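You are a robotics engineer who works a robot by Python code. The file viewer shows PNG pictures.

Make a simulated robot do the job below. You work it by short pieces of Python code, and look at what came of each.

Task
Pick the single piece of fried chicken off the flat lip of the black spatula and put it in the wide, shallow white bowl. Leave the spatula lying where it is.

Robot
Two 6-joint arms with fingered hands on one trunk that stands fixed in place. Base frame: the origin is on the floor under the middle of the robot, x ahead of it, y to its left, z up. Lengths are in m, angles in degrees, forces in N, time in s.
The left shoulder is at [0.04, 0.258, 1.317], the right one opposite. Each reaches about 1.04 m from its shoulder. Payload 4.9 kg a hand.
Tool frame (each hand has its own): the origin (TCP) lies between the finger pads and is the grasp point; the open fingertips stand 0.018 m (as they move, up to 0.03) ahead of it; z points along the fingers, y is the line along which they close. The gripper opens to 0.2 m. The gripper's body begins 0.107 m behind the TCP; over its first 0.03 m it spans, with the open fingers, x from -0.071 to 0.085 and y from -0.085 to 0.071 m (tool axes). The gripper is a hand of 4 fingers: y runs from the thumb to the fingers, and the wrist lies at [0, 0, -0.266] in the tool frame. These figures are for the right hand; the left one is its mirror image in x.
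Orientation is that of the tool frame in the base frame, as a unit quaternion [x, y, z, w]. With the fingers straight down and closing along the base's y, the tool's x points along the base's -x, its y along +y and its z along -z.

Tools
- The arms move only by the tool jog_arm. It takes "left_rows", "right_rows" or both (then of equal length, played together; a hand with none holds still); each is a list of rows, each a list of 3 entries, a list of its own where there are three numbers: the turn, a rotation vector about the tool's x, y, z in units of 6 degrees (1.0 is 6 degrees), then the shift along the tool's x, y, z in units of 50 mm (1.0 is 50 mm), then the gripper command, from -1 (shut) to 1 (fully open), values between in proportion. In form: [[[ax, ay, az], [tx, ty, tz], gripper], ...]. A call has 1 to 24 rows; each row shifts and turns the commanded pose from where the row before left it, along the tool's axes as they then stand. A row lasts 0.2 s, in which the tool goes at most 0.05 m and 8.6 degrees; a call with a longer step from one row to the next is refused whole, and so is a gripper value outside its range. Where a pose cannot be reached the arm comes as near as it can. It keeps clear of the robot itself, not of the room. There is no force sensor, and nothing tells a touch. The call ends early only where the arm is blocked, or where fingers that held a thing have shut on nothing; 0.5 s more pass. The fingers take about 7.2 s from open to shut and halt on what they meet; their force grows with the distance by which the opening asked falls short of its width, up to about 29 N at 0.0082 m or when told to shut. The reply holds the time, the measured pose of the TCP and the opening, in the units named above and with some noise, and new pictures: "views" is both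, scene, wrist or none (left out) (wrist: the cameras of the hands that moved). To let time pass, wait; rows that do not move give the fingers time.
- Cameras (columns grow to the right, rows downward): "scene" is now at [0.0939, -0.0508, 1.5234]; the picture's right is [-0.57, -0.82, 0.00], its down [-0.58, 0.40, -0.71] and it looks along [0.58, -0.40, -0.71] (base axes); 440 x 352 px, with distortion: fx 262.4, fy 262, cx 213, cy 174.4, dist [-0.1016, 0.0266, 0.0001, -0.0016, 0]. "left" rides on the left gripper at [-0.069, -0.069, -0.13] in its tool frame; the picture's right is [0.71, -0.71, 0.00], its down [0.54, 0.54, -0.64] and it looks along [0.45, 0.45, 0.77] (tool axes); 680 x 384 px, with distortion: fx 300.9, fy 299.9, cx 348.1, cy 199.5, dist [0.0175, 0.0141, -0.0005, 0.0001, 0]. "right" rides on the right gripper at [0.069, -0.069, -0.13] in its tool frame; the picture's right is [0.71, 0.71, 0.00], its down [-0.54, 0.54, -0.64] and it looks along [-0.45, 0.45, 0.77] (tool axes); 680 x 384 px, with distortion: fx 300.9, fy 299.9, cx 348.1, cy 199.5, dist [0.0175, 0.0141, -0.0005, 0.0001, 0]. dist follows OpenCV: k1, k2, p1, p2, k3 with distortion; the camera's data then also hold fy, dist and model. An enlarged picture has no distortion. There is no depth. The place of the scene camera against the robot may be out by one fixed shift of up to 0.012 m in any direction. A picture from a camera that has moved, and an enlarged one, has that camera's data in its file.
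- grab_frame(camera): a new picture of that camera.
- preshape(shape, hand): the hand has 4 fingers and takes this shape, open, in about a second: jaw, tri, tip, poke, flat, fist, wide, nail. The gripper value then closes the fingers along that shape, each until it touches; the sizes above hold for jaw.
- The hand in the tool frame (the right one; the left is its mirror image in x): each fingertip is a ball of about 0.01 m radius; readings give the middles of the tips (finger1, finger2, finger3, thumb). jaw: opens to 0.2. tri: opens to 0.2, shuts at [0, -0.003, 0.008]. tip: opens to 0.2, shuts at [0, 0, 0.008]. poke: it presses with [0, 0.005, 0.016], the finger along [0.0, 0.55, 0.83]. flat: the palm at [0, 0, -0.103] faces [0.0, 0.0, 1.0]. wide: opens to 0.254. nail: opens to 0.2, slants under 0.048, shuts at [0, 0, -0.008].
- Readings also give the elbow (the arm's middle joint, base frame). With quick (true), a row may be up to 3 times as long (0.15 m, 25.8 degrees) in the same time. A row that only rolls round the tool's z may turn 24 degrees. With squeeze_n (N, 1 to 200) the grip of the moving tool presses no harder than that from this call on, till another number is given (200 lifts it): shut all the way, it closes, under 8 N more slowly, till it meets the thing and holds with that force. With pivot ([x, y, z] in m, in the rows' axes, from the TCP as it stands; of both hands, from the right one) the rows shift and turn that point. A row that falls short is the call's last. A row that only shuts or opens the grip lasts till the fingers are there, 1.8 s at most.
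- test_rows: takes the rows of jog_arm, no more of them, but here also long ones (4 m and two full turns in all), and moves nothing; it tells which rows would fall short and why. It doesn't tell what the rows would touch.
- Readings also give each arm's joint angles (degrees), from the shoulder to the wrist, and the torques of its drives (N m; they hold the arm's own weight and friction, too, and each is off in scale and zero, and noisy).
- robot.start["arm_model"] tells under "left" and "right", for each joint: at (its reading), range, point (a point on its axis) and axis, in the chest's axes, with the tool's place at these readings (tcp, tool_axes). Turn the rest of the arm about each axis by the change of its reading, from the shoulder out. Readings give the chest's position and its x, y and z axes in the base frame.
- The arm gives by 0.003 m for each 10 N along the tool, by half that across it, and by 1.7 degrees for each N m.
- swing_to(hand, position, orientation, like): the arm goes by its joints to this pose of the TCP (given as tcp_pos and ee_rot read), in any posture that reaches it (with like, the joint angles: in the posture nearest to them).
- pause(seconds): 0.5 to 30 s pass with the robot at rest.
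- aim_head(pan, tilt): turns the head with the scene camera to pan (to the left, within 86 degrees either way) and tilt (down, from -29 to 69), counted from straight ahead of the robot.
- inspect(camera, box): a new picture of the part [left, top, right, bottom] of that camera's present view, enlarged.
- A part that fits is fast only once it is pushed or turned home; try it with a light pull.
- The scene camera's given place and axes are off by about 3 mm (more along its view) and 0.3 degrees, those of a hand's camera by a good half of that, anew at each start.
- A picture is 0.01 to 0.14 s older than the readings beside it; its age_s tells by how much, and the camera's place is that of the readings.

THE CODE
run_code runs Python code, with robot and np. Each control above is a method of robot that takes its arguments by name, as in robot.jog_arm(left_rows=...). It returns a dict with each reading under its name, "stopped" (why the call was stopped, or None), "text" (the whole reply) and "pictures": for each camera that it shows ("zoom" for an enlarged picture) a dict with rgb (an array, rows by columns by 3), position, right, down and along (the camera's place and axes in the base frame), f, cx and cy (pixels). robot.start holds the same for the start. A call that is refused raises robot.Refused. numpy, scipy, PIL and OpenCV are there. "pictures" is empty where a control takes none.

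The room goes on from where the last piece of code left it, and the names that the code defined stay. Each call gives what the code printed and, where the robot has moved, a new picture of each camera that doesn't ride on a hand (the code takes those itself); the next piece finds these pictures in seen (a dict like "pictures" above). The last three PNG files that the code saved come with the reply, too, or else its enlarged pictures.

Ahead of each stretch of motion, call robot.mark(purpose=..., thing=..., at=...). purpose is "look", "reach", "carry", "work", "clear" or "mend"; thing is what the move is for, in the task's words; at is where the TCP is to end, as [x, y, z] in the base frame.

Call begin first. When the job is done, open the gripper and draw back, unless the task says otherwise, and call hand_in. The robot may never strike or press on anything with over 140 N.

Request:
begin()

```text
The code runs in /workdir/runs/start0.
t: 0.0
left_tcp_pos: [0.4443, 0.4044, 1.1089]
left_ee_rot: [0.0, 1.0, 0.0, 0.0]
left_finger_gap: 0.1998
left_shape: jaw
left_fingertips: [[-0.1103, -0.0001, 0.008], [0.0003, 0.1102, 0.0081], [0.1109, 0.0004, 0.0084], [-0.0001, -0.1099, 0.0074]]
left_joint angles: [-9.5, 130.1, 0.0, 121.6, -79.2, 72.7, -83.1]
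left_joint torques: [15.02, 15.68, 0.21, -5.17, 0.03, 0.0, -0.14]
left_elbow: [0.109, 0.5444, 1.5468]
right_tcp_pos: [0.4873, -0.5526, 1.11]
right_ee_rot: [0.215, 0.977, 0.0, 0.0]
right_finger_gap: 0.1997
right_shape: jaw
right_fingertips: [[0.1089, -0.0002, 0.0082], [-0.0002, 0.1082, 0.0079], [-0.1087, 0.0002, 0.0083], [-0.0005, -0.1107, 0.0077]]
right_joint angles: [-10.3, 114.9, 0.0, 101.5, 138.9, -89.4, -28.1]
right_joint torques: [16.76, 22.12, 0.36, -3.43, -0.18, -0.03, 0.13]
right_elbow: [0.1025, -0.5969, 1.4666]
chest position: [0.0002, -0.0014, 1.3161]
chest axes: [[1.0, 0.0, 0.0], [0.0, 1.0, 0.0], [0.0, 0.0, 1.0]]
head pan, tilt: [-34.5, 45.1]
at 0 s; pictures: scene
```

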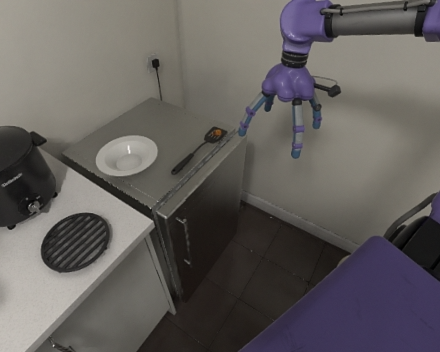

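```python
print(robot.start.keys())
print(robot.start['arm_model'])
from PIL import Image
def sv(p,n): Image.fromarray(p['rgb']).save(n)
def info(p): print({k:(v if k!='rgb' else v.shape) for k,v in p.items()})
s0=robot.start['pictures']['scene'];info(s0)
z1=robot.inspect(camera='scene',box=[60,80,260,240])['pictures']['zoom'];info(z1);sv(z1,'z1.png')
z2=robot.inspect(camera='scene',box=[175,110,250,170])['pictures']['zoom'];info(z2);sv(z2,'z2.png')
r0=robot.grab_frame(camera='right')['pictures']['right'];info(r0);sv(r0,'r0.png')
```

```text
dict_keys(['stopped', 'text', 't', 'left_tcp_pos', 'left_ee_rot', 'left_finger_gap', 'left_shape', 'left_fingertips', 'left_joint angles', 'left_joint torques', 'left_elbow', 'right_tcp_pos', 'right_ee_rot', 'right_finger_gap', 'right_shape', 'right_fingertips', 'right_joint angles', 'right_joint torques', 'right_elbow', 'chest position', 'chest axes', 'head pan, tilt', 'pictures', 'arm_model'])
{'left': {'at': [-9.51, 130.07, 0.0, 121.58, -79.16, 72.7, -83.15], 'range': [[-66.0, 170.0], [-23.0, 147.0], [0.0, 0.0], [2.0, 144.0], [-164.0, 164.0], [-164.0, 164.0], [-172.0, 172.0]], 'point': [[0.04, 0.1816, 0.0], [0.04, 0.2581, 0.0], [0.0519, 0.3438, 0.0711], [0.112, 0.5437, 0.2315], [0.2318, 0.514, 0.1861], [0.444, 0.4056, 0.0581], [0.444, 0.4056, 0.0031]], 'axis': [[0.0, -1.0, 0.0], [0.9863, 0.0, -0.1652], [0.0, 0.0, 0.0], [-0.1264, 0.6437, -0.7547], [-0.7845, 0.4008, 0.4732], [0.1034, 0.8597, 0.5002], [0.0, -0.0001, 1.0]], 'slides': [False, False, False, False, False, False, False], 'tcp': [0.444, 0.4056, -0.2076], 'tool_axes': [[-1.0, 0.0001, 0.0], [0.0001, 1.0, 0.0001], [0.0, 0.0001, -1.0]]}, 'right': {'at': [-10.33, 114.92, 0.0, 101.5, 138.86, -89.36, -28.11], 'range': [[-66.0, 170.0], [-23.0, 147.0], [0.0, 0.0], [2.0, 144.0], [-164.0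, 164.0], [-164.0, 164.0], [-172.0, 172.0]], 'point': [[0.04, -0.1817, 0.0], [0.04, -0.2581, 0.0], [0.0485, -0.3597, 0.0464], [0.1004, -0.5965, 0.1488], [0.2301, -0.6026, 0.128], [0.4868, -0.5537, 0.0581], [0.4868, -0.5537, 0.0031]], 'axis': [[0.0, -1.0, 0.0], [-0.9838, 0.0, 0.1794], [0.0, 0.0, 0.0], [0.1627, 0.4213, 0.8922], [0.9489, 0.1809, -0.2584], [0.5225, -0.6906, -0.5001], [0.0001, 0.0, -1.0]], 'slides': [False, False, False, False, False, False, False], 'tcp': [0.4868, -0.5537, -0.2076], 'tool_axes': [[-0.9079, 0.4191, -0.0001], [0.4191, 0.9079, 0.0], [0.0001, 0.0, -1.0]]}}
{'position': array([ 0.0939, -0.0508,  1.5234]), 'right': array([-0.5665, -0.824 ,  0.    ]), 'down': array([-0.584 ,  0.4015, -0.7055]), 'along': array([ 0.5814, -0.3997, -0.7087]), 'f': 262.4, 'cx': 213.0, 'cy': 174.4, 'fy': 262.0, 'dist': array([-1.016e-01,  2.660e-02,  1.000e-04, -1.600e-03,  0.000e+00]), 'model': 'radial', 'age_s': 0.053, 'rgb': (352, 440, 3)}
{'position': array([ 0.0939, -0.0508,  1.5234]), 'right': array([-0.5665, -0.824 ,  0.    ]), 'down': array([-0.584 ,  0.4015, -0.7055]), 'along': array([ 0.5814, -0.3997, -0.7087]), 'f': 550.7, 'cx': 337.2, 'cy': 207.3, 'age_s': 0.053, 'rgb': (351, 440, 3)}
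{'position': array([ 0.0939, -0.0508,  1.5234]), 'right': array([-0.5665, -0.824 ,  0.    ]), 'down': array([-0.584 ,  0.4015, -0.7055]), 'along': array([ 0.5814, -0.3997, -0.7087]), 'f': 1517.3, 'cx': 222.5, 'cy': 376.1, 'age_s': 0.053, 'rgb': (351, 440, 3)}
{'position': array([ 0.396 , -0.5874,  1.2387]), 'right': array([-3.454e-01,  9.385e-01,  6.000e-04]), 'down': array([0.7182, 0.2639, 0.6438]), 'along': array([ 0.6041,  0.2228, -0.7652]), 'f': 300.9, 'cx': 348.1, 'cy': 199.5, 'fy': 299.9, 'dist': array([ 0.0175,  0.0141, -0.0005,  0.0001,  0.    ]), 'model': 'radial', 'age_s': 0.04, 'rgb': (384, 680, 3)}
at 0 s; pictures: z1.png, z2.png, r0.png
```

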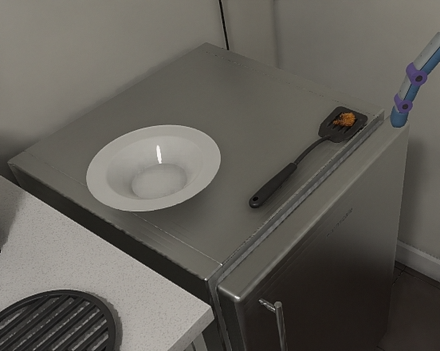

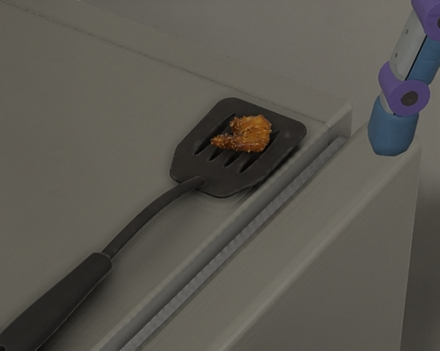

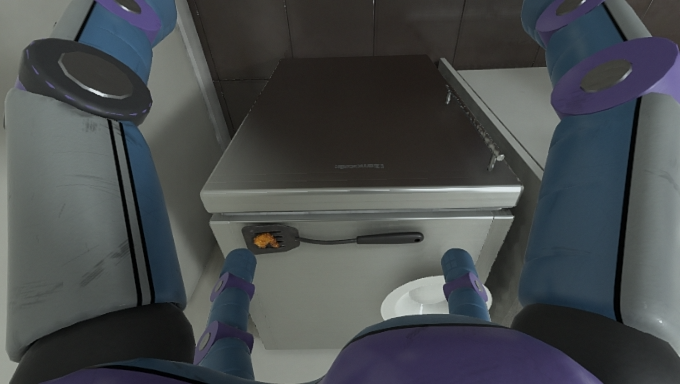

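```python
z3=robot.inspect(camera='right',box=[225,205,335,270])['pictures']['zoom'];info(z3);sv(z3,'z3.png')
z4=robot.inspect(camera='right',box=[340,200,540,330])['pictures']['zoom'];info(z4);sv(z4,'z4.png')
z5=robot.inspect(camera='scene',box=[88,120,168,184])['pictures']['zoom'];info(z5);sv(z5,'z5.png')
```

```text
{'position': array([ 0.396 , -0.5874,  1.2387]), 'right': array([-3.454e-01,  9.385e-01,  6.000e-04]), 'down': array([0.7182, 0.2639, 0.6438]), 'along': array([ 0.6041,  0.2228, -0.7652]), 'f': 1778.2, 'cx': 741.2, 'cy': -32.9, 'age_s': 0.04, 'rgb': (385, 680, 3)}
{'position': array([ 0.396 , -0.5874,  1.2387]), 'right': array([-3.454e-01,  9.385e-01,  6.000e-04]), 'down': array([0.7182, 0.2639, 0.6438]), 'along': array([ 0.6041,  0.2228, -0.7652]), 'f': 890.8, 'cx': 70.5, 'cy': -1.5, 'age_s': 0.04, 'rgb': (385, 680, 3)}
{'position': array([ 0.0939, -0.0508,  1.5234]), 'right': array([-0.5665, -0.824 ,  0.    ]), 'down': array([-0.584 ,  0.4015, -0.7055]), 'along': array([ 0.5814, -0.3997, -0.7087]), 'f': 1391.8, 'cx': 679.3, 'cy': 297.5, 'age_s': 0.053, 'rgb': (351, 440, 3)}
at 0 s; pictures: z3.png, z4.png, z5.png
```

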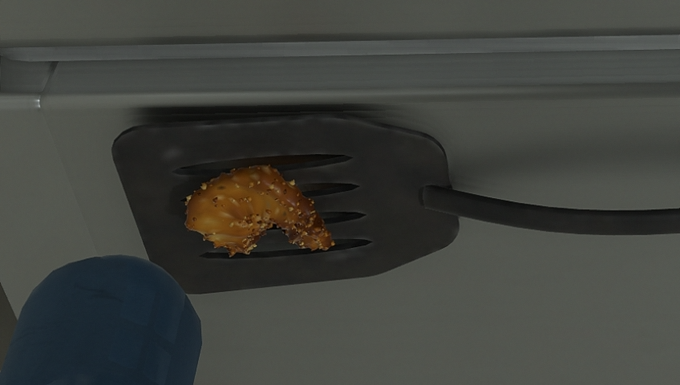

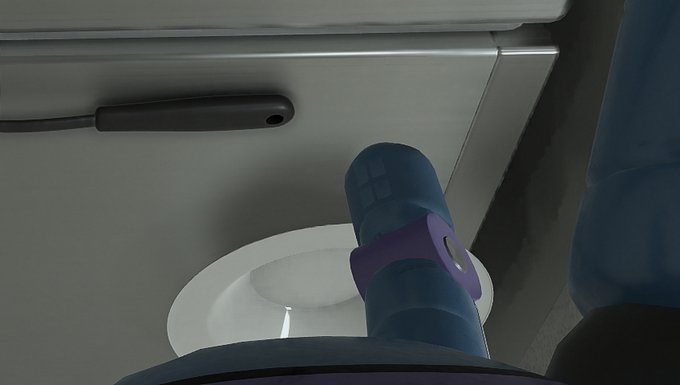

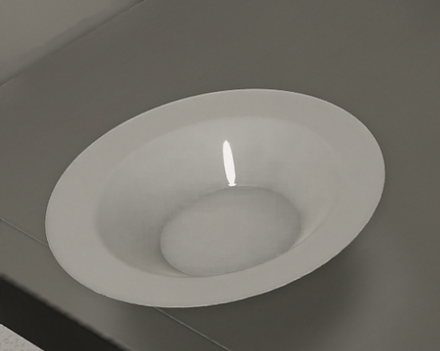

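```python
import cv2
from scipy.spatial.transform import Rotation as R
def ray(p,u,v):
    if 'dist' in p:
        K=np.array([[p['f'],0,p['cx']],[0,p.get('fy',p['f']),p['cy']],[0,0,1]])
        x,y=cv2.undistortPoints(np.array([[[u,v]]],float),K,np.array(p['dist'])).ravel()
    else: x,y=(u-p['cx'])/p['f'],(v-p['cy'])/p['f']
    d=x*p['right']+y*p['down']+p['along'];return np.array(p['position']),d/np.linalg.norm(d)
def tri(*obs):
    A=np.zeros((3,3));b=np.zeros(3);rs=[ray(*o) for o in obs]
    for o,d in rs:
        M=np.eye(3)-np.outer(d,d);A+=M;b+=M@o
    x=np.linalg.solve(A,b)
    return x.round(4),[round(np.linalg.norm(np.cross(x-o,d)),4) for o,d in rs]
def onz(p,u,v,z):
    o,d=ray(p,u,v);return (o+d*(z-o[2])/d[2]).round(4)
def proj(p,X):
    d=np.array(X)-p['position'];c=np.array([d@p['right'],d@p['down'],d@p['along']])
    if 'dist' in p:
        K=np.array([[p['f'],0,p['cx']],[0,p.get('fy',p['f']),p['cy']],[0,0,1]])
        return cv2.projectPoints(c[None],np.zeros(3),np.zeros(3),K,np.array(p['dist']))[0].ravel()
    return np.array([p['cx']+p['f']*c[0]/c[2],p['cy']+p['f']*c[1]/c[2]])
print('chicken',tri((z2,246,133),(z3,250,208)))
print('tip',tri((z2,212,141),(z3,328,246)))
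print('neck',tri((z2,199,181),(z3,425,196)))
print('handle start',tri((z2,104,257),(z4,98,119)))
print('handle hole',tri((z1,255,202),(z4,275,119)))
print('corner',tri((z2,305,128),(z3,118,137)))
print('corner2',tri((z2,172,179),(z3,456,237)))
print('corner3',tri((z2,222,197),(z3,443,146)))
print('fridge',tri((z1,216,268),(z4,556,52)))
print('fridge',tri((z2,326,124),(z3,40,105)))
print('bowl bottom',tri((z5,231,233),(z4,312,280)))
def up(p,n,k=3):Image.fromarray(p['rgb']).resize((p['rgb'].shape[1]*k,p['rgb'].shape[0]*k),Image.LANCZOS).save(n)
up(z2,'a.png');up(z3,'b.png',2)
```

```text
chicken (array([ 0.8451, -0.5877,  0.8541]), [np.float64(0.0018), np.float64(0.0018)])
tip (array([ 0.851 , -0.5608,  0.8557]), [np.float64(0.0029), np.float64(0.0029)])
neck (array([ 0.8311, -0.5355,  0.8428]), [np.float64(0.0031), np.float64(0.0031)])
handle start (array([ 0.7822, -0.426 ,  0.8566]), [np.float64(0.0021), np.float64(0.0021)])
handle hole (array([ 0.743 , -0.3202,  0.8527]), [np.float64(0.0053), np.float64(0.0053)])
corner (array([ 0.8312, -0.6318,  0.8495]), [np.float64(0.0024), np.float64(0.0024)])
corner2 (array([ 0.8455, -0.5211,  0.8429]), [np.float64(0.004), np.float64(0.004)])
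corner3 (array([ 0.8027, -0.5362,  0.8463]), [np.float64(0.0032), np.float64(0.0032)])
fridge (array([ 0.6345, -0.1974,  0.8611]), [np.float64(0.0001), np.float64(0.0001)])
fridge (array([ 0.8387, -0.6581,  0.8378]), [np.float64(0.0022), np.float64(0.0022)])
bowl bottom (array([ 0.8933, -0.205 ,  0.8503]), [np.float64(0.0077), np.float64(0.0077)])
at 0 s; pictures: a.png, b.png
```

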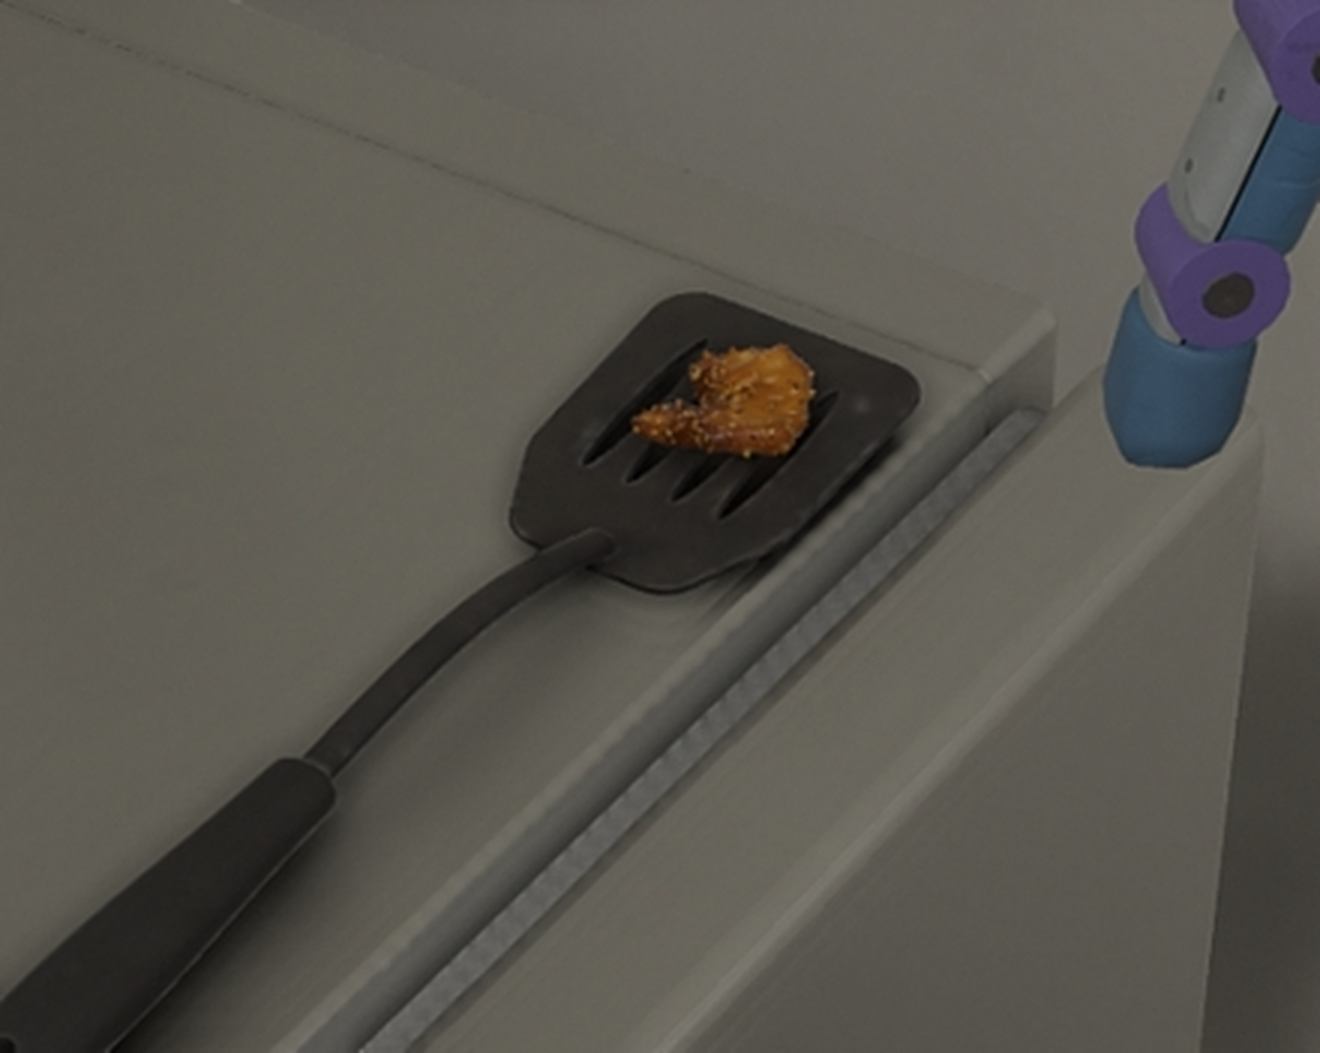

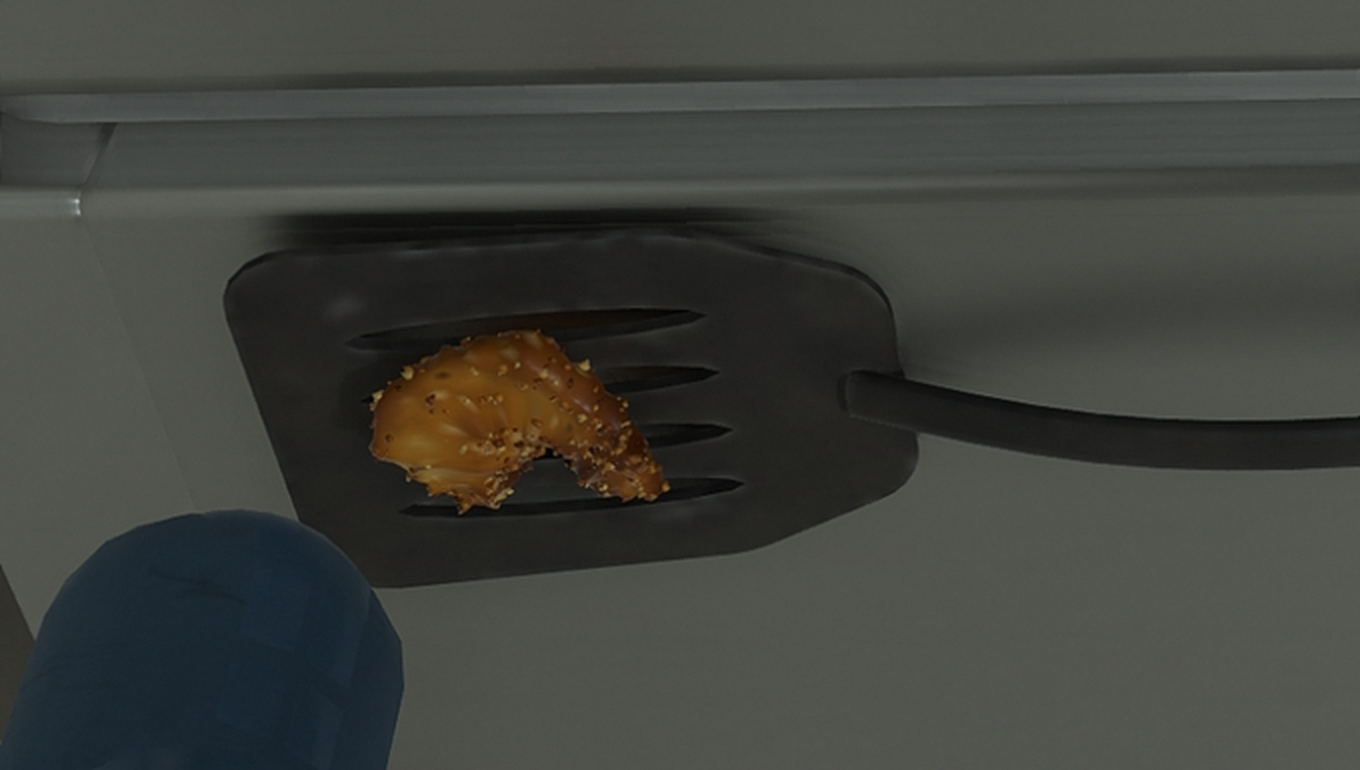

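```python
h1=robot.inspect(camera='scene',box=[225,55,355,165])['pictures']['zoom'];info(h1)
st=robot.start
Rr=R.from_quat(st['right_ee_rot']).as_matrix();P=np.array(st['right_tcp_pos'])
im=cv2.resize(h1['rgb'],None,fx=3,fy=3,interpolation=cv2.INTER_CUBIC)
for t in st['right_fingertips']+[[0,0,0],[0,0,-0.103]]:
    uv=proj(h1,P+Rr@np.array(t));print(t,uv)
    cv2.circle(im,tuple(((uv+.5)*3).astype(int)),4,(255,0,0),-1)
Image.fromarray(im).save('a.png')
f1=robot.inspect(camera='right',box=[185,150,345,270])['pictures']['zoom'];info(f1);up(f1,'b.png',2)
f2=robot.inspect(camera='scene',box=[135,115,265,230])['pictures']['zoom'];info(f2);up(f2,'c.png',3)
```

```text
{'position': array([ 0.0939, -0.0508,  1.5234]), 'right': array([-0.5665, -0.824 ,  0.    ]), 'down': array([-0.584 ,  0.4015, -0.7055]), 'along': array([ 0.5814, -0.3997, -0.7087]), 'f': 790.3, 'cx': -23.7, 'cy': 379.1, 'age_s': 0.053, 'rgb': (351, 440, 3)}
[0.1089, -0.0002, 0.0082] [229.66275683 309.16843816]
[-0.0002, 0.1082, 0.0079] [ 69.05530067 245.1353169 ]
[-0.1087, 0.0002, 0.0083] [145.55996336 172.97912069]
[-0.0005, -0.1107, 0.0077] [295.79805574 221.63749109]
[0, 0, 0] [184.8769808  226.38967473]
[0, 0, -0.103] [208.32676723 120.77058259]
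{'position': array([ 0.396 , -0.5874,  1.2387]), 'right': array([-3.454e-01,  9.385e-01,  6.000e-04]), 'down': array([0.7182, 0.2639, 0.6438]), 'along': array([ 0.6041,  0.2228, -0.7652]), 'f': 962.5, 'cx': 604.1, 'cy': 158.8, 'age_s': 0.04, 'rgb': (385, 680, 3)}
{'position': array([ 0.0939, -0.0508,  1.5234]), 'right': array([-0.5665, -0.824 ,  0.    ]), 'down': array([-0.584 ,  0.4015, -0.7055]), 'along': array([ 0.5814, -0.3997, -0.7087]), 'f': 789.1, 'cx': 259.7, 'cy': 181.2, 'age_s': 0.053, 'rgb': (351, 440, 3)}
at 0 s; pictures: a.png, b.png, c.png
```

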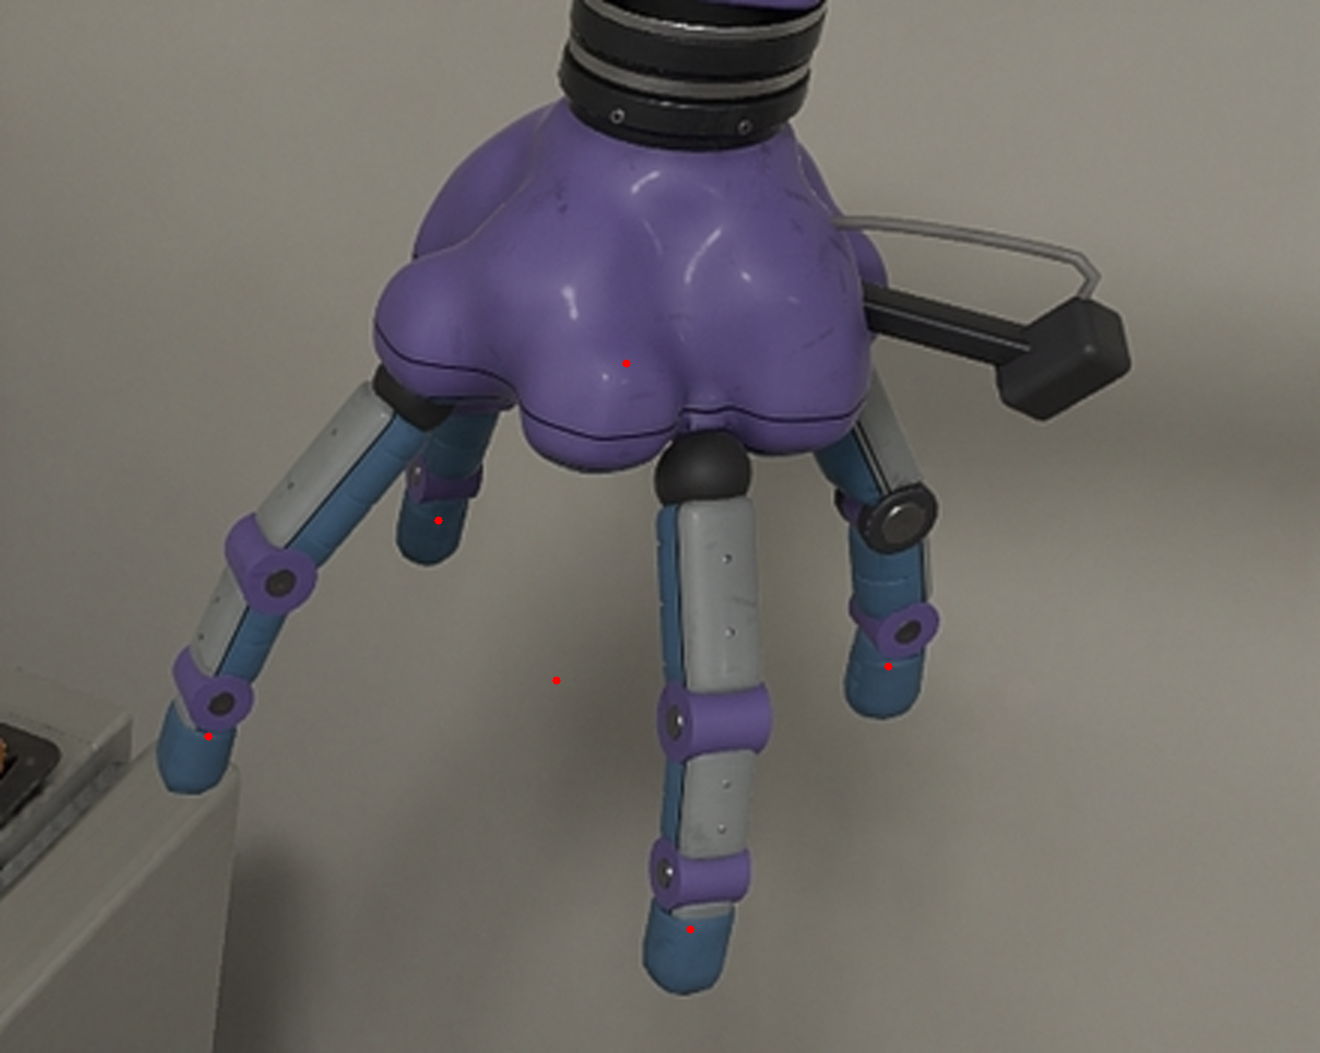

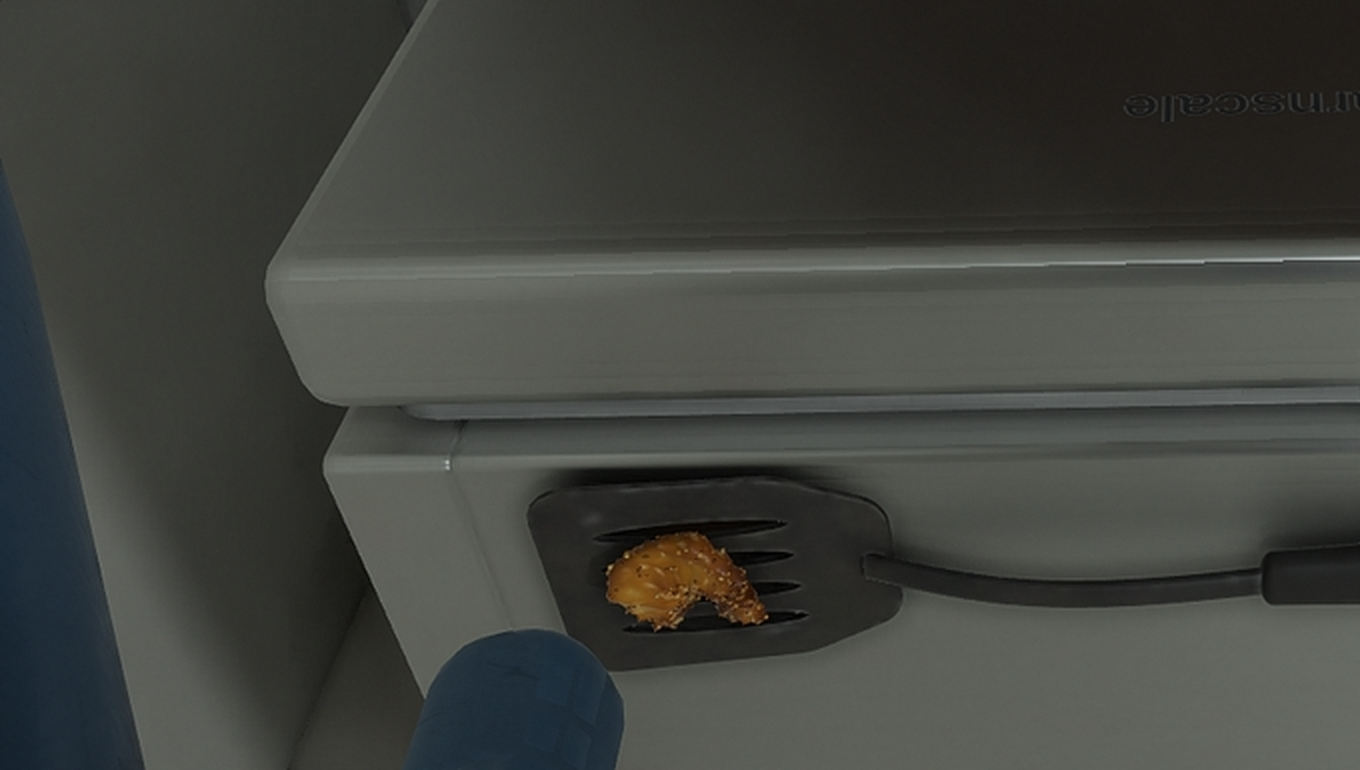

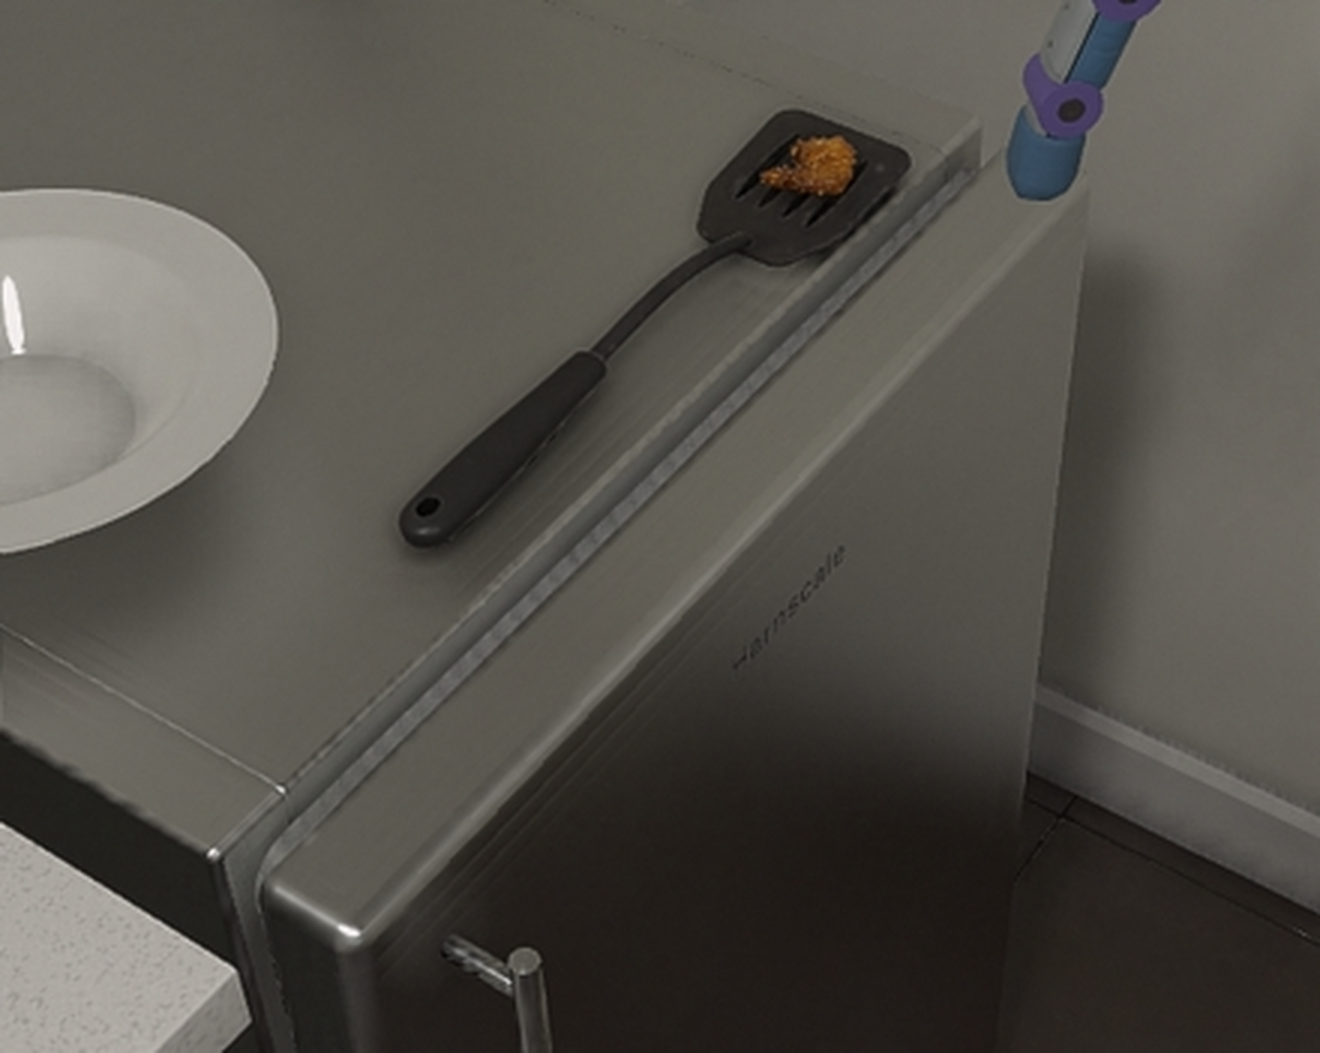

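```python
from scipy.optimize import least_squares
tips_px=np.array([[684,955],[191,762],[428,535],[882,683]])/3-0.5
tipsW=[P+Rr@np.array(t) for t in st['right_fingertips']]
def corr(p,x):
    q=dict(p);Q=R.from_rotvec(x[3:6]).as_matrix()
    q['position']=p['position']+x[:3]
    for k in('right','down','along'):q[k]=Q@p[k]
    return q
pairs=[((z2,586/3,463/3),(z3,743/2,484/2)),((z2,628/3,481/3),(z3,732/2,430/2)),((z2,674/3,500/3),(z3,719/2,373/2)),((z2,721/3,517/3),(z3,705/2,316/2)),
((z2,836/3,391/3),(z3,347/2,344/2)),((z2,708/3,340/3),(z3,399/2,513/2)),((z2,983/3,375/3),(z3,77/2,207/2)),
((f2,428/3,506/3),(z4,275.5,119.5)),((f2,281/3,791/3),(z4,499,51)),((f2,213/3,855/3),(z4,556,51))]
def res(x):
    r=[]
    for X,u in zip(tipsW,tips_px): r+=list((proj(corr(h1,x),X)-u)/1.5)
    for a,b in pairs:
        o1,d1=ray(corr(a[0],x),a[1]-.5,a[2]-.5);o2,d2=ray(b[0],b[1]-.5,b[2]-.5)
        n=np.cross(d1,d2);r.append((o1-o2)@n/np.linalg.norm(n)/0.004)
    return np.r_[r,x[:3]/0.008,x[3:]/np.radians(0.25)]
sol=least_squares(res,np.zeros(6));xc=sol.x;print(xc,sol.fun.round(2))
for a,b in pairs: print(tri((corr(a[0],xc),a[1]-.5,a[2]-.5),(b[0],b[1]-.5,b[2]-.5)))
print('chicken',tri((corr(z2,xc),246,133),(z3,250,208)))
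print('tip',tri((corr(z2,xc),212,141),(z3,328,246)))
print('door corner',tri((corr(f2,xc),348/3,934/3),(r0,521,189)))
def top(p,z,x0,x1,y0,y1,s):
    xs=np.arange(x1,x0,-s);ys=np.arange(y1,y0,-s)
    X,Y=np.meshgrid(xs,ys,indexing='ij');D=np.stack([X,Y,np.full_like(X,z)],-1)-p['position']
    c=D@p['along'];u=p['cx']+p['f']*(D@p['right'])/c;v=p['cy']+p['f']*(D@p['down'])/c
    return cv2.remap(p['rgb'],u.astype('f4'),v.astype('f4'),cv2.INTER_CUBIC)
am=st['arm_model']['right'];C=np.array(st['chest position'])
def fk(q):
    T=np.eye(4);pts=[]
    for i in range(7):
        ax=np.array(am['axis'][i]);pt=np.array(am['point'][i])
        pts.append(T[:3,:3]@pt+T[:3,3]+C)
        if np.linalg.norm(ax)<.5: continue
        Q=R.from_rotvec(ax/np.linalg.norm(ax)*np.radians(q[i]-am['at'][i])).as_matrix()
        M=np.eye(4);M[:3,:3]=Q;M[:3,3]=pt-Q@pt;T=T@M
    return T[:3,:3]@np.array(am['tcp'])+T[:3,3]+C,T[:3,:3]@np.array(am['tool_axes']).T,pts
for e in (2,10,20,30,40):
    q=list(am['at']);q[3]=e;_,_,pts=fk(q);print(e,np.linalg.norm(pts[5]-pts[1]))
```

```text
[ 0.00617655 -0.00988988 -0.00031811  0.00072589 -0.00160882 -0.00178521] [-0.54 -0.23  0.83 -0.72 -0.16  0.55  0.06  0.5  -0.06 -0.01 -0.05 -0.04
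 -0.01 -0.22  0.03  0.03 -0.   -0.16  0.77 -1.24 -0.04  0.17 -0.37 -0.41]
(array([ 0.8441, -0.5486,  0.8592]), [np.float64(0.0001), np.float64(0.0001)])
(array([ 0.8326, -0.553 ,  0.859 ]), [np.float64(0.0), np.float64(0.0)])
(array([ 0.8201, -0.5578,  0.8591]), [np.float64(0.0001), np.float64(0.0001)])
(array([ 0.8074, -0.5626,  0.8599]), [np.float64(0.0001), np.float64(0.0001)])
(array([ 0.83  , -0.6129,  0.8622]), [np.float64(0.0), np.float64(0.0)])
(array([ 0.8651, -0.599 ,  0.8629]), [np.float64(0.0004), np.float64(0.0004)])
(array([ 0.8276, -0.6569,  0.8503]), [np.float64(0.0001), np.float64(0.0001)])
(array([ 0.7362, -0.3282,  0.868 ]), [np.float64(0.0001), np.float64(0.0001)])
(array([ 0.6522, -0.2197,  0.8506]), [np.float64(0.0), np.float64(0.0)])
(array([ 0.6405, -0.187 ,  0.8498]), [np.float64(0.0003), np.float64(0.0003)])
chicken (array([ 0.8352, -0.5878,  0.8658]), [np.float64(0.0007), np.float64(0.0007)])
tip (array([ 0.8412, -0.5616,  0.8672]), [np.float64(0.0003), np.float64(0.0003)])
door corner (array([ 0.5868, -0.2122,  0.8438]), [np.float64(0.0009), np.float64(0.0009)])
2 0.7720211514856383
10 0.7737730019842409
20 0.7706677399782934
30 0.7617032828430508
40 0.746948072845433
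at 0 s; pictures: none, as the robot has not moved
```

```python
def grid(im,x1,y1,s,step):
    im=im.copy()
    H,W=im.shape[:2]
    for x in np.arange(np.floor(x1/step)*step,x1-H*s,-step):
        r=int(round((x1-x)/s));cv2.line(im,(0,r),(W,r),(0,160,160),1);cv2.putText(im,'%.2f'%x,(2,r-2),0,0.4,(255,255,0),1)
    for y in np.arange(np.floor(y1/step)*step,y1-W*s,-step):
        c=int(round((y1-y)/s));cv2.line(im,(c,0),(c,H),(0,160,160),1);cv2.putText(im,'%.2f'%y,(c+2,H-4),0,0.4,(255,255,0),1)
    return im
br=lambda im,g=1.6:np.clip(im*g,0,255).astype('u1')
a=grid(br(top(z3,0.868,0.78,0.90,-0.645,-0.525,0.0002)),0.90,-0.525,0.0002,0.01)
b=grid(br(top(corr(z2,xc),0.868,0.78,0.90,-0.645,-0.525,0.0002)),0.90,-0.525,0.0002,0.01)
Image.fromarray(np.hstack([a,b])).save('a.png')
a=grid(br(top(f1,0.85,0.65,0.95,-0.75,-0.45,0.0005)),0.95,-0.45,0.0005,0.05)
b=grid(br(top(corr(f2,xc),0.85,0.65,0.95,-0.75,-0.45,0.0005)),0.95,-0.45,0.0005,0.05)
Image.fromarray(np.hstack([a,b])).save('b.png')
print(onz(f1,135,130,0.843),onz(f1,660,122,0.843),onz(f1,660,135,0.848),onz(f1,660,192,0.848))
```

```text
[ 0.7747 -0.7097  0.843 ] [ 0.6749 -0.4535  0.843 ] [ 0.6793 -0.452   0.848 ] [ 0.7162 -0.4368  0.848 ]
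at 0 s; pictures: a.png, b.png
```

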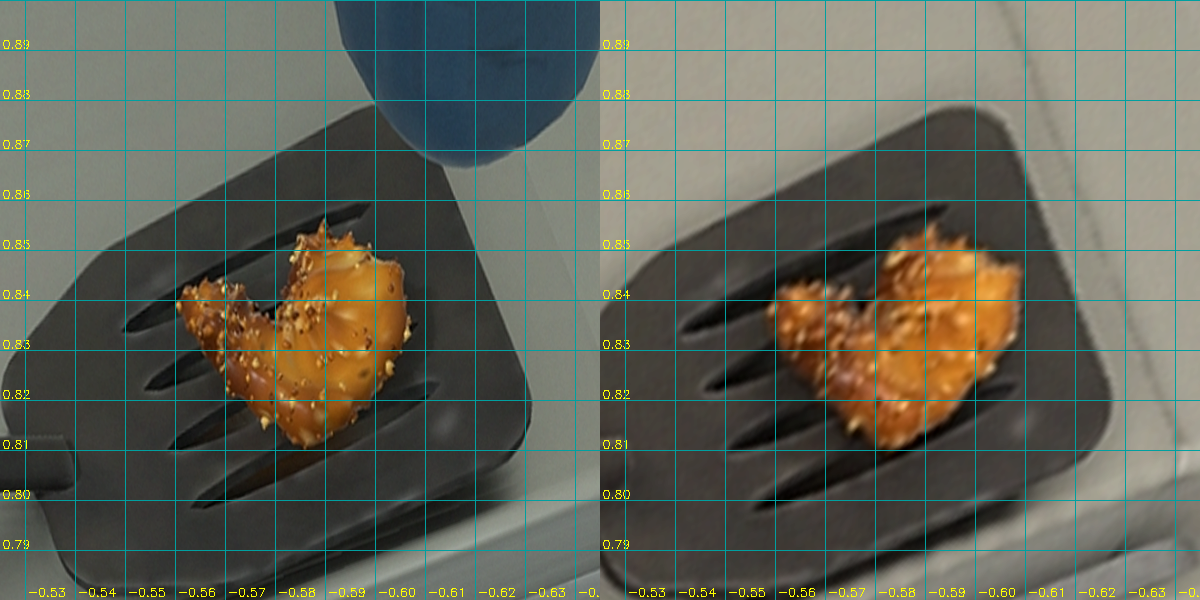

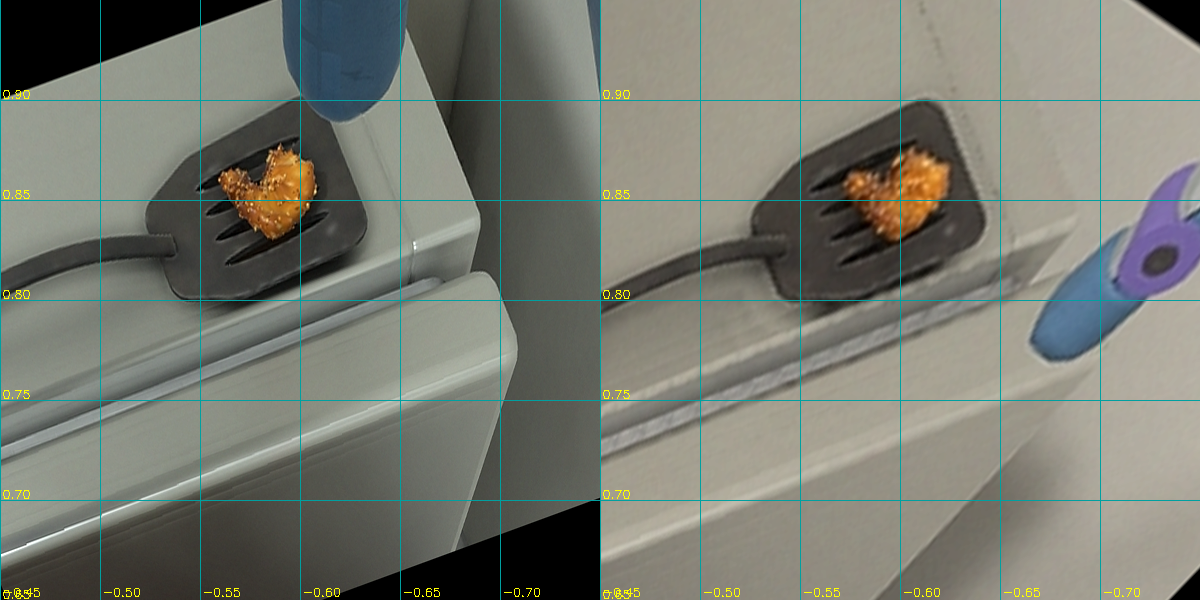

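```python
def ori(psi,alpha,beta):
    # pinch line (tool y) at azimuth psi, dipping by beta toward +y; lean alpha about it
    p,a,b=np.radians([psi,alpha,beta])
    y=np.array([np.cos(p)*np.cos(b),np.sin(p)*np.cos(b),-np.sin(b)])
    x0=np.array([-np.sin(p),np.cos(p),0]);z0=np.cross(x0,y)
    z=np.cos(a)*z0-np.sin(a)*x0
    return np.column_stack([np.cross(y,z),y,z])
def mkrows(p0,R0,poses):
    rows=[]
    for p,Q,g in poses:
        rows.append([(np.degrees(R.from_matrix(R0.T@Q).as_rotvec())/6).tolist(),(R0.T@(p-p0)/0.05).tolist(),float(g)]);p0,R0=p,Q
    return rows
def path(pts,R0,R1,g,n,ease=True):
    from math import comb
    out=[];rv=R.from_matrix(R0.T@R1).as_rotvec();k=len(pts)-1
    for i in range(1,n+1):
        s=i/n
        if ease:s=s*s*(3-2*s)
        p=sum(comb(k,j)*s**j*(1-s)**(k-j)*np.array(pts[j]) for j in range(k+1))
        out.append((p,R0@R.from_rotvec(rv*s).as_matrix(),g))
    return out
S=C+np.array(am['point'][1])
G=np.array([0.836,-0.585,0.873]);Rg=ori(102,30,4);print(Rg)
Tg=G-0.010*Rg[:,2];print(Tg,np.linalg.norm(Tg-0.266*Rg[:,2]-S))
Tpre=Tg+np.array([-0.015,0,0.07])
ps=path([P,(P+Tpre)/2+[0.06,0,0.05],Tpre],Rr,Rg,-0.33,22)
print(robot.test_rows(right_rows=mkrows(P,Rr,ps+[(Tg,Rg,-0.33)]))['text'])
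sc=corr(s0,xc)
print('wall',onz(sc,243,202,0),onz(sc,350,251,0))
# bowl rim: circle fit from both views
rim5=[(46,225),(60,180),(110,130),(180,98),(250,89),(320,100),(370,135),(385,175),(365,225),(310,270),(250,296),(180,307),(110,298),(62,268)]
rim4=[(167,322),(180,290),(220,259),(280,234),(340,224),(176,353),(493,297),(484,266)]
def rr(x):
    return [np.linalg.norm((lambda o,d:o+d*(x[2]-o[2])/d[2])(*ray(p,*u))[:2]-x[:2])-x[3] for p,us in((corr(z5,xc),rim5),(z4,rim4)) for u in us]
so=least_squares(rr,[0.87,-0.22,0.89,0.11]);print(so.x,so.fun.round(4))
print([onz(corr(z5,xc),231,233,z) for z in(0.853,0.858,0.865)])
```

```text
[[-0.83984908 -0.20740523  0.50163393]
 [-0.21417287  0.97576488  0.04486509]
 [-0.49878203 -0.06975647 -0.86391581]]
[ 0.83098366 -0.58544865  0.88163916] 0.7669145459077149
right hand would fall short: row 12, 13, 14, 15, 16, 17, 18, 19, 20, 21, 22, 23 (row 12: joint 4 at its end (1 is at the shoulder); short by 0.014 m and 2.0 degrees; another posture of the arm reaches the last pose)
right fingertips at the last pose, as now bent (base frame): [[0.743, -0.609, 0.819], [0.812, -0.48, 0.866], [0.926, -0.563, 0.928], [0.857, -0.693, 0.881]]
wall [ 0.9857 -0.9402 -0.    ] [ 0.2598 -1.2561  0.    ]
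[ 0.88163348 -0.21271394  0.89845643  0.11351439] [-0.0011 -0.002  -0.0006  0.0013 -0.     -0.0007 -0.0012  0.0006  0.0006
 -0.0003  0.0007  0.0011  0.0014  0.0005  0.0009  0.0007 -0.0014 -0.001
 -0.001   0.0019 -0.     -0.0003]
[array([ 0.8862, -0.2134,  0.853 ]), array([ 0.8804, -0.2123,  0.858 ]), array([ 0.8722, -0.2107,  0.865 ])]
at 0 s; pictures: scene
```

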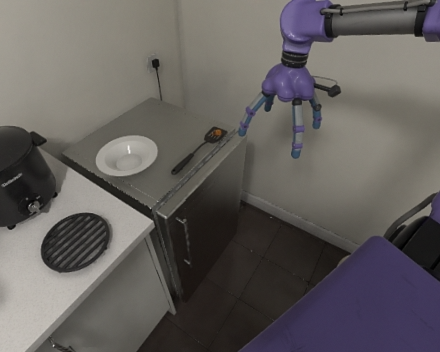

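```python
idx=[0,1,3,4,5,6];lo=np.array(am['range'])[idx,0];hi=np.array(am['range'])[idx,1]
def full(x):
    q=np.zeros(7);q[idx]=x;return q
def ik(p,Q,x0,b=True):
    def f(x):
        pp,QQ,_=fk(full(x));return np.r_[(pp-p)*10,R.from_matrix(Q.T@QQ).as_rotvec()*2]
    s=least_squares(f,np.clip(x0,lo+.01,hi-.01) if b else x0,bounds=(lo,hi) if b else(-np.inf,np.inf),max_nfev=80)
    return s.x,np.linalg.norm(s.fun)
def allik(p,Q,n=40):
    rng=np.random.default_rng(0);out=[]
    for i in range(n):
        x,e=ik(p,Q,rng.uniform(lo,hi))
        if e<2e-3 and not any(np.abs(x-o).max()<3 for o in out):out.append(x)
    return out
q0=np.array(st['right_joint angles'])[idx];x=q0
for p,Q,g in ps[::2]+[(Tg,Rg,0)]:
    x,e=ik(p,Q,x,False);print(x.round(0),round(e,4))
Rf=Rg@np.diag([-1,-1,1])
for nm,Q in(('Rg',Rg),('flip',Rf)):
    print(nm)
    for x in allik(Tg,Q):print(x.round(0),fk(full(x))[2][3].round(3))
```

```text
[-11. 116. 101. 139. -88. -29.] 0.0
[-15. 121.  99. 141. -81. -35.] 0.0
[-22. 128.  95. 145. -72. -45.] 0.0
[-29. 134.  89. 150. -63. -57.] 0.0
[-37. 139.  83. 156. -55. -69.] 0.0
[-44. 143.  76. 164. -49. -82.] 0.0
[-52. 145.  69. 173. -44. -96.] 0.0
[ -59.  147.   62.  184.  -40. -110.] 0.0
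[ -66.  149.   55.  194.  -39. -122.] 0.0
[ -72.  150.   49.  203.  -39. -131.] 0.0
[ -75.  150.   45.  208.  -40. -136.] 0.0
[ -93.  153.   25.  219.  -46. -135.] 0.0
Rg
[  58.   27.   25.   50.  -71. -113.] [ 0.341 -0.428  1.17 ]
flip
[ 58.  27.  25.  50. -71.  67.] [ 0.341 -0.428  1.17 ]
at 0 s; pictures: none, as the robot has not moved
```

```python
Tsw=np.array([0.775,-0.585,1.03])
for nm,Q in(('Rg',Rg),('flip',Rf)):
  for x in allik(Tsw,Q):
    print(nm,'sw',x.round(0))
    for s in np.linspace(0,1,9):
        p,QQ,pts=fk(full(q0+(x-q0)*s));d=(Tsw-P)/np.linalg.norm(Tsw-P)
        print('  ',p.round(3),QQ[:,2].round(2),'elbow',pts[3].round(2),'dev',np.linalg.norm(np.cross(p-P,d)).round(3))
B=np.array([0.878,-0.213,0.885])
for psi in (90,102):
  for al in (15,20,25,30):
    Q=ori(psi,al,0);print(psi,al,np.linalg.norm(B-0.266*Q[:,2]-S).round(3),[x.round(0) for x in allik(B,Q,15)])
```

```text
Rg sw [-57. 145.  63.  -8.  36.  32.]
   [ 0.487 -0.555  1.109] [ 0.  0. -1.] elbow [ 0.1  -0.6   1.46] dev 0.003
   [ 0.55  -0.638  1.107] [ 0.18 -0.24 -0.95] elbow [ 0.12 -0.59  1.48] dev 0.08
   [ 0.615 -0.705  1.129] [ 0.36 -0.43 -0.83] elbow [ 0.15 -0.57  1.49] dev 0.148
   [ 0.681 -0.74   1.16 ] [ 0.54 -0.51 -0.67] elbow [ 0.17 -0.56  1.49] dev 0.195
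   [ 0.742 -0.737  1.184] [ 0.71 -0.47 -0.53] elbow [ 0.2  -0.55  1.5 ] dev 0.211
   [ 0.79  -0.703  1.183] [ 0.81 -0.32 -0.49] elbow [ 0.23 -0.53  1.49] dev 0.193
   [ 0.815 -0.653  1.151] [ 0.82 -0.14 -0.55] elbow [ 0.26 -0.51  1.48] dev 0.144
   [ 0.809 -0.609  1.095] [ 0.72 -0.   -0.7 ] elbow [ 0.29 -0.49  1.47] dev 0.075
   [ 0.775 -0.585  1.03 ] [ 0.5   0.04 -0.86] elbow [ 0.31 -0.48  1.45] dev 0.0
Rg sw [  47.   35.   63.   68. -102.  -86.]
   [ 0.487 -0.555  1.109] [ 0.  0. -1.] elbow [ 0.1  -0.6   1.46] dev 0.003
   [ 0.518 -0.608  1.122] [ 0.16 -0.01 -0.99] elbow [ 0.08 -0.62  1.41] dev 0.056
   [ 0.543 -0.656  1.125] [ 0.28 -0.02 -0.96] elbow [ 0.07 -0.63  1.35] dev 0.101
   [ 0.567 -0.692  1.116] [ 0.37 -0.03 -0.93] elbow [ 0.08 -0.63  1.29] dev 0.133
   [ 0.595 -0.712  1.097] [ 0.44 -0.03 -0.9 ] elbow [ 0.1  -0.62  1.24] dev 0.147
   [ 0.63  -0.712  1.073] [ 0.48 -0.02 -0.88] elbow [ 0.14 -0.6   1.19] dev 0.143
   [ 0.673 -0.691  1.049] [ 0.5  -0.01 -0.87] elbow [ 0.18 -0.57  1.15] dev 0.117
   [ 0.723 -0.649  1.033] [ 0.51  0.02 -0.86] elbow [ 0.23 -0.52  1.13] dev 0.07
   [ 0.775 -0.585  1.03 ] [ 0.5   0.04 -0.86] elbow [ 0.28 -0.48  1.13] dev 0.0
flip sw [  47.   35.   63.   68. -102.   94.]
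   [ 0.487 -0.555  1.109] [ 0.  0. -1.] elbow [ 0.1  -0.6   1.46] dev 0.003
   [ 0.518 -0.608  1.122] [ 0.16 -0.01 -0.99] elbow [ 0.08 -0.62  1.41] dev 0.056
   [ 0.543 -0.656  1.125] [ 0.28 -0.02 -0.96] elbow [ 0.07 -0.63  1.35] dev 0.101
   [ 0.567 -0.691  1.116] [ 0.37 -0.03 -0.93] elbow [ 0.08 -0.63  1.29] dev 0.133
   [ 0.595 -0.712  1.097] [ 0.44 -0.03 -0.9 ] elbow [ 0.1  -0.62  1.24] dev 0.147
   [ 0.63  -0.712  1.073] [ 0.48 -0.02 -0.88] elbow [ 0.14 -0.6   1.19] dev 0.143
   [ 0.673 -0.691  1.049] [ 0.5  -0.01 -0.87] elbow [ 0.18 -0.57  1.15] dev 0.117
   [ 0.723 -0.649  1.033] [ 0.51  0.02 -0.86] elbow [ 0.23 -0.52  1.13] dev 0.07
   [ 0.775 -0.585  1.03 ] [ 0.5   0.04 -0.86] elbow [ 0.28 -0.48  1.13] dev 0.0
flip sw [ -57.  145.   63.   -8.   36. -148.]
   [ 0.487 -0.555  1.109] [ 0.  0. -1.] elbow [ 0.1  -0.6   1.46] dev 0.003
   [ 0.55  -0.638  1.107] [ 0.18 -0.24 -0.95] elbow [ 0.12 -0.59  1.48] dev 0.08
   [ 0.615 -0.705  1.129] [ 0.36 -0.43 -0.83] elbow [ 0.15 -0.57  1.49] dev 0.148
   [ 0.681 -0.74   1.16 ] [ 0.54 -0.51 -0.67] elbow [ 0.17 -0.56  1.49] dev 0.195
   [ 0.742 -0.737  1.184] [ 0.71 -0.47 -0.53] elbow [ 0.2  -0.55  1.5 ] dev 0.211
   [ 0.79  -0.703  1.183] [ 0.81 -0.32 -0.49] elbow [ 0.23 -0.53  1.49] dev 0.193
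   [ 0.815 -0.653  1.151] [ 0.82 -0.14 -0.55] elbow [ 0.26 -0.51  1.48] dev 0.144
   [ 0.809 -0.609  1.095] [ 0.72 -0.   -0.7 ] elbow [ 0.29 -0.49  1.47] dev 0.075
   [ 0.775 -0.585  1.03 ] [ 0.5   0.04 -0.86] elbow [ 0.31 -0.48  1.45] dev 0.0
90 15 0.79 []
90 20 0.77 [array([ 66.,  -4.,  21., 155.,  79.,  71.]), array([ 66.,  -4.,  21.,  20., -79., -64.])]
90 25 0.751 [array([ 56.,  -4.,  37., 153.,  81.,  70.]), array([ 56.,  -4.,  37.,  20., -81., -64.])]
90 30 0.734 [array([ 50.,  -4.,  46., 154.,  79.,  71.]), array([ 50.,  -4.,  46.,  18., -79., -65.])]
102 15 0.791 []
102 20 0.771 [array([ 66.,  -2.,  19., 161.,  78.,  57.]), array([ 66.,  -2.,  19.,  25., -78., -79.])]
102 25 0.753 [array([ 57.,  -2.,  36., 161.,  81.,  56.]), array([ 57.,  -2.,  36.,  27., -81., -78.])]
102 30 0.736 [array([ 51.,  -2.,  46., 162.,  79.,  56.]), array([ 51.,  -2.,  46.,  27., -79., -79.])]
at 0 s; pictures: none, as the robot has not moved
```

```python
robot.mark(purpose='reach',thing='piece of fried chicken',at=Tg.round(3).tolist())
r=robot.preshape(shape='tip',hand='right');print(r['right_fingertips'])
Tsw=np.array([0.785,-0.585,1.02])
r=robot.swing_to(hand='right',position=Tsw.tolist(),orientation=R.from_matrix(Rg).as_quat().tolist(),like=[47,35,0,62,68,-102,-86])
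print(r['text'])
r1=robot.grab_frame(camera='right')['pictures']['right'];up(r1,'a.png',2)
def zoomat(cam,X,w,h,base):
    u,v=proj(base,X);H,W=base['rgb'].shape[:2]
    l=int(np.clip(u-w/2,0,W-w));t=int(np.clip(v-h/2,0,H-h))
    return robot.inspect(camera=cam,box=[l,t,l+w,t+h])['pictures']['zoom']
w1=zoomat('right',G,170,96,r1);up(w1,'b.png',2)
h2=robot.inspect(camera='scene',box=[165,30,305,150])['pictures']['zoom'];up(h2,'c.png',3)
```

```text
[[0.1428, 0.0001, -0.0112], [-0.0002, 0.1082, 0.0079], [-0.1431, -0.0002, -0.0109], [-0.0005, -0.1107, 0.0077]]
t: 6.0
left_tcp_pos: [0.4442, 0.4044, 1.109]
left_ee_rot: [0.0, 1.0, 0.0, 0.0]
left_finger_gap: 0.1999
left_shape: jaw
left_fingertips: [[-0.1103, -0.0001, 0.008], [0.0003, 0.1102, 0.0081], [0.1109, 0.0004, 0.0084], [-0.0001, -0.1099, 0.0074]]
left_joint angles: [-9.5, 130.1, 0.0, 121.6, -79.2, 72.7, -83.1]
left_joint torques: [15.59, 15.6, 0.09, -5.37, -0.01, -0.04, -0.13]
left_elbow: [0.109, 0.5444, 1.5468]
right_tcp_pos: [0.7857, -0.5849, 1.0208]
right_ee_rot: [-0.108, 0.959, -0.007, 0.262]
right_finger_gap: 0.1999
right_shape: tip
right_fingertips: [[0.1463, 0.0004, -0.013], [-0.0002, 0.1082, 0.0079], [-0.1459, -0.0008, -0.0125], [-0.0005, -0.1107, 0.0077]]
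right_joint angles: [48.0, 34.1, 0.0, 59.5, 65.6, -99.6, -88.6]
right_joint torques: [30.4, 12.44, 0.61, 8.92, 0.1, 0.74, -0.03]
right_elbow: [0.2894, -0.4684, 1.1364]
chest position: [0.0002, -0.0014, 1.3161]
chest axes: [[1.0, 0.0, 0.0], [0.0, 1.0, 0.0], [0.0, 0.0, 1.0]]
head pan, tilt: [-34.5, 45.1]
at 6 s; pictures: scene, a.png, b.png, c.png
```

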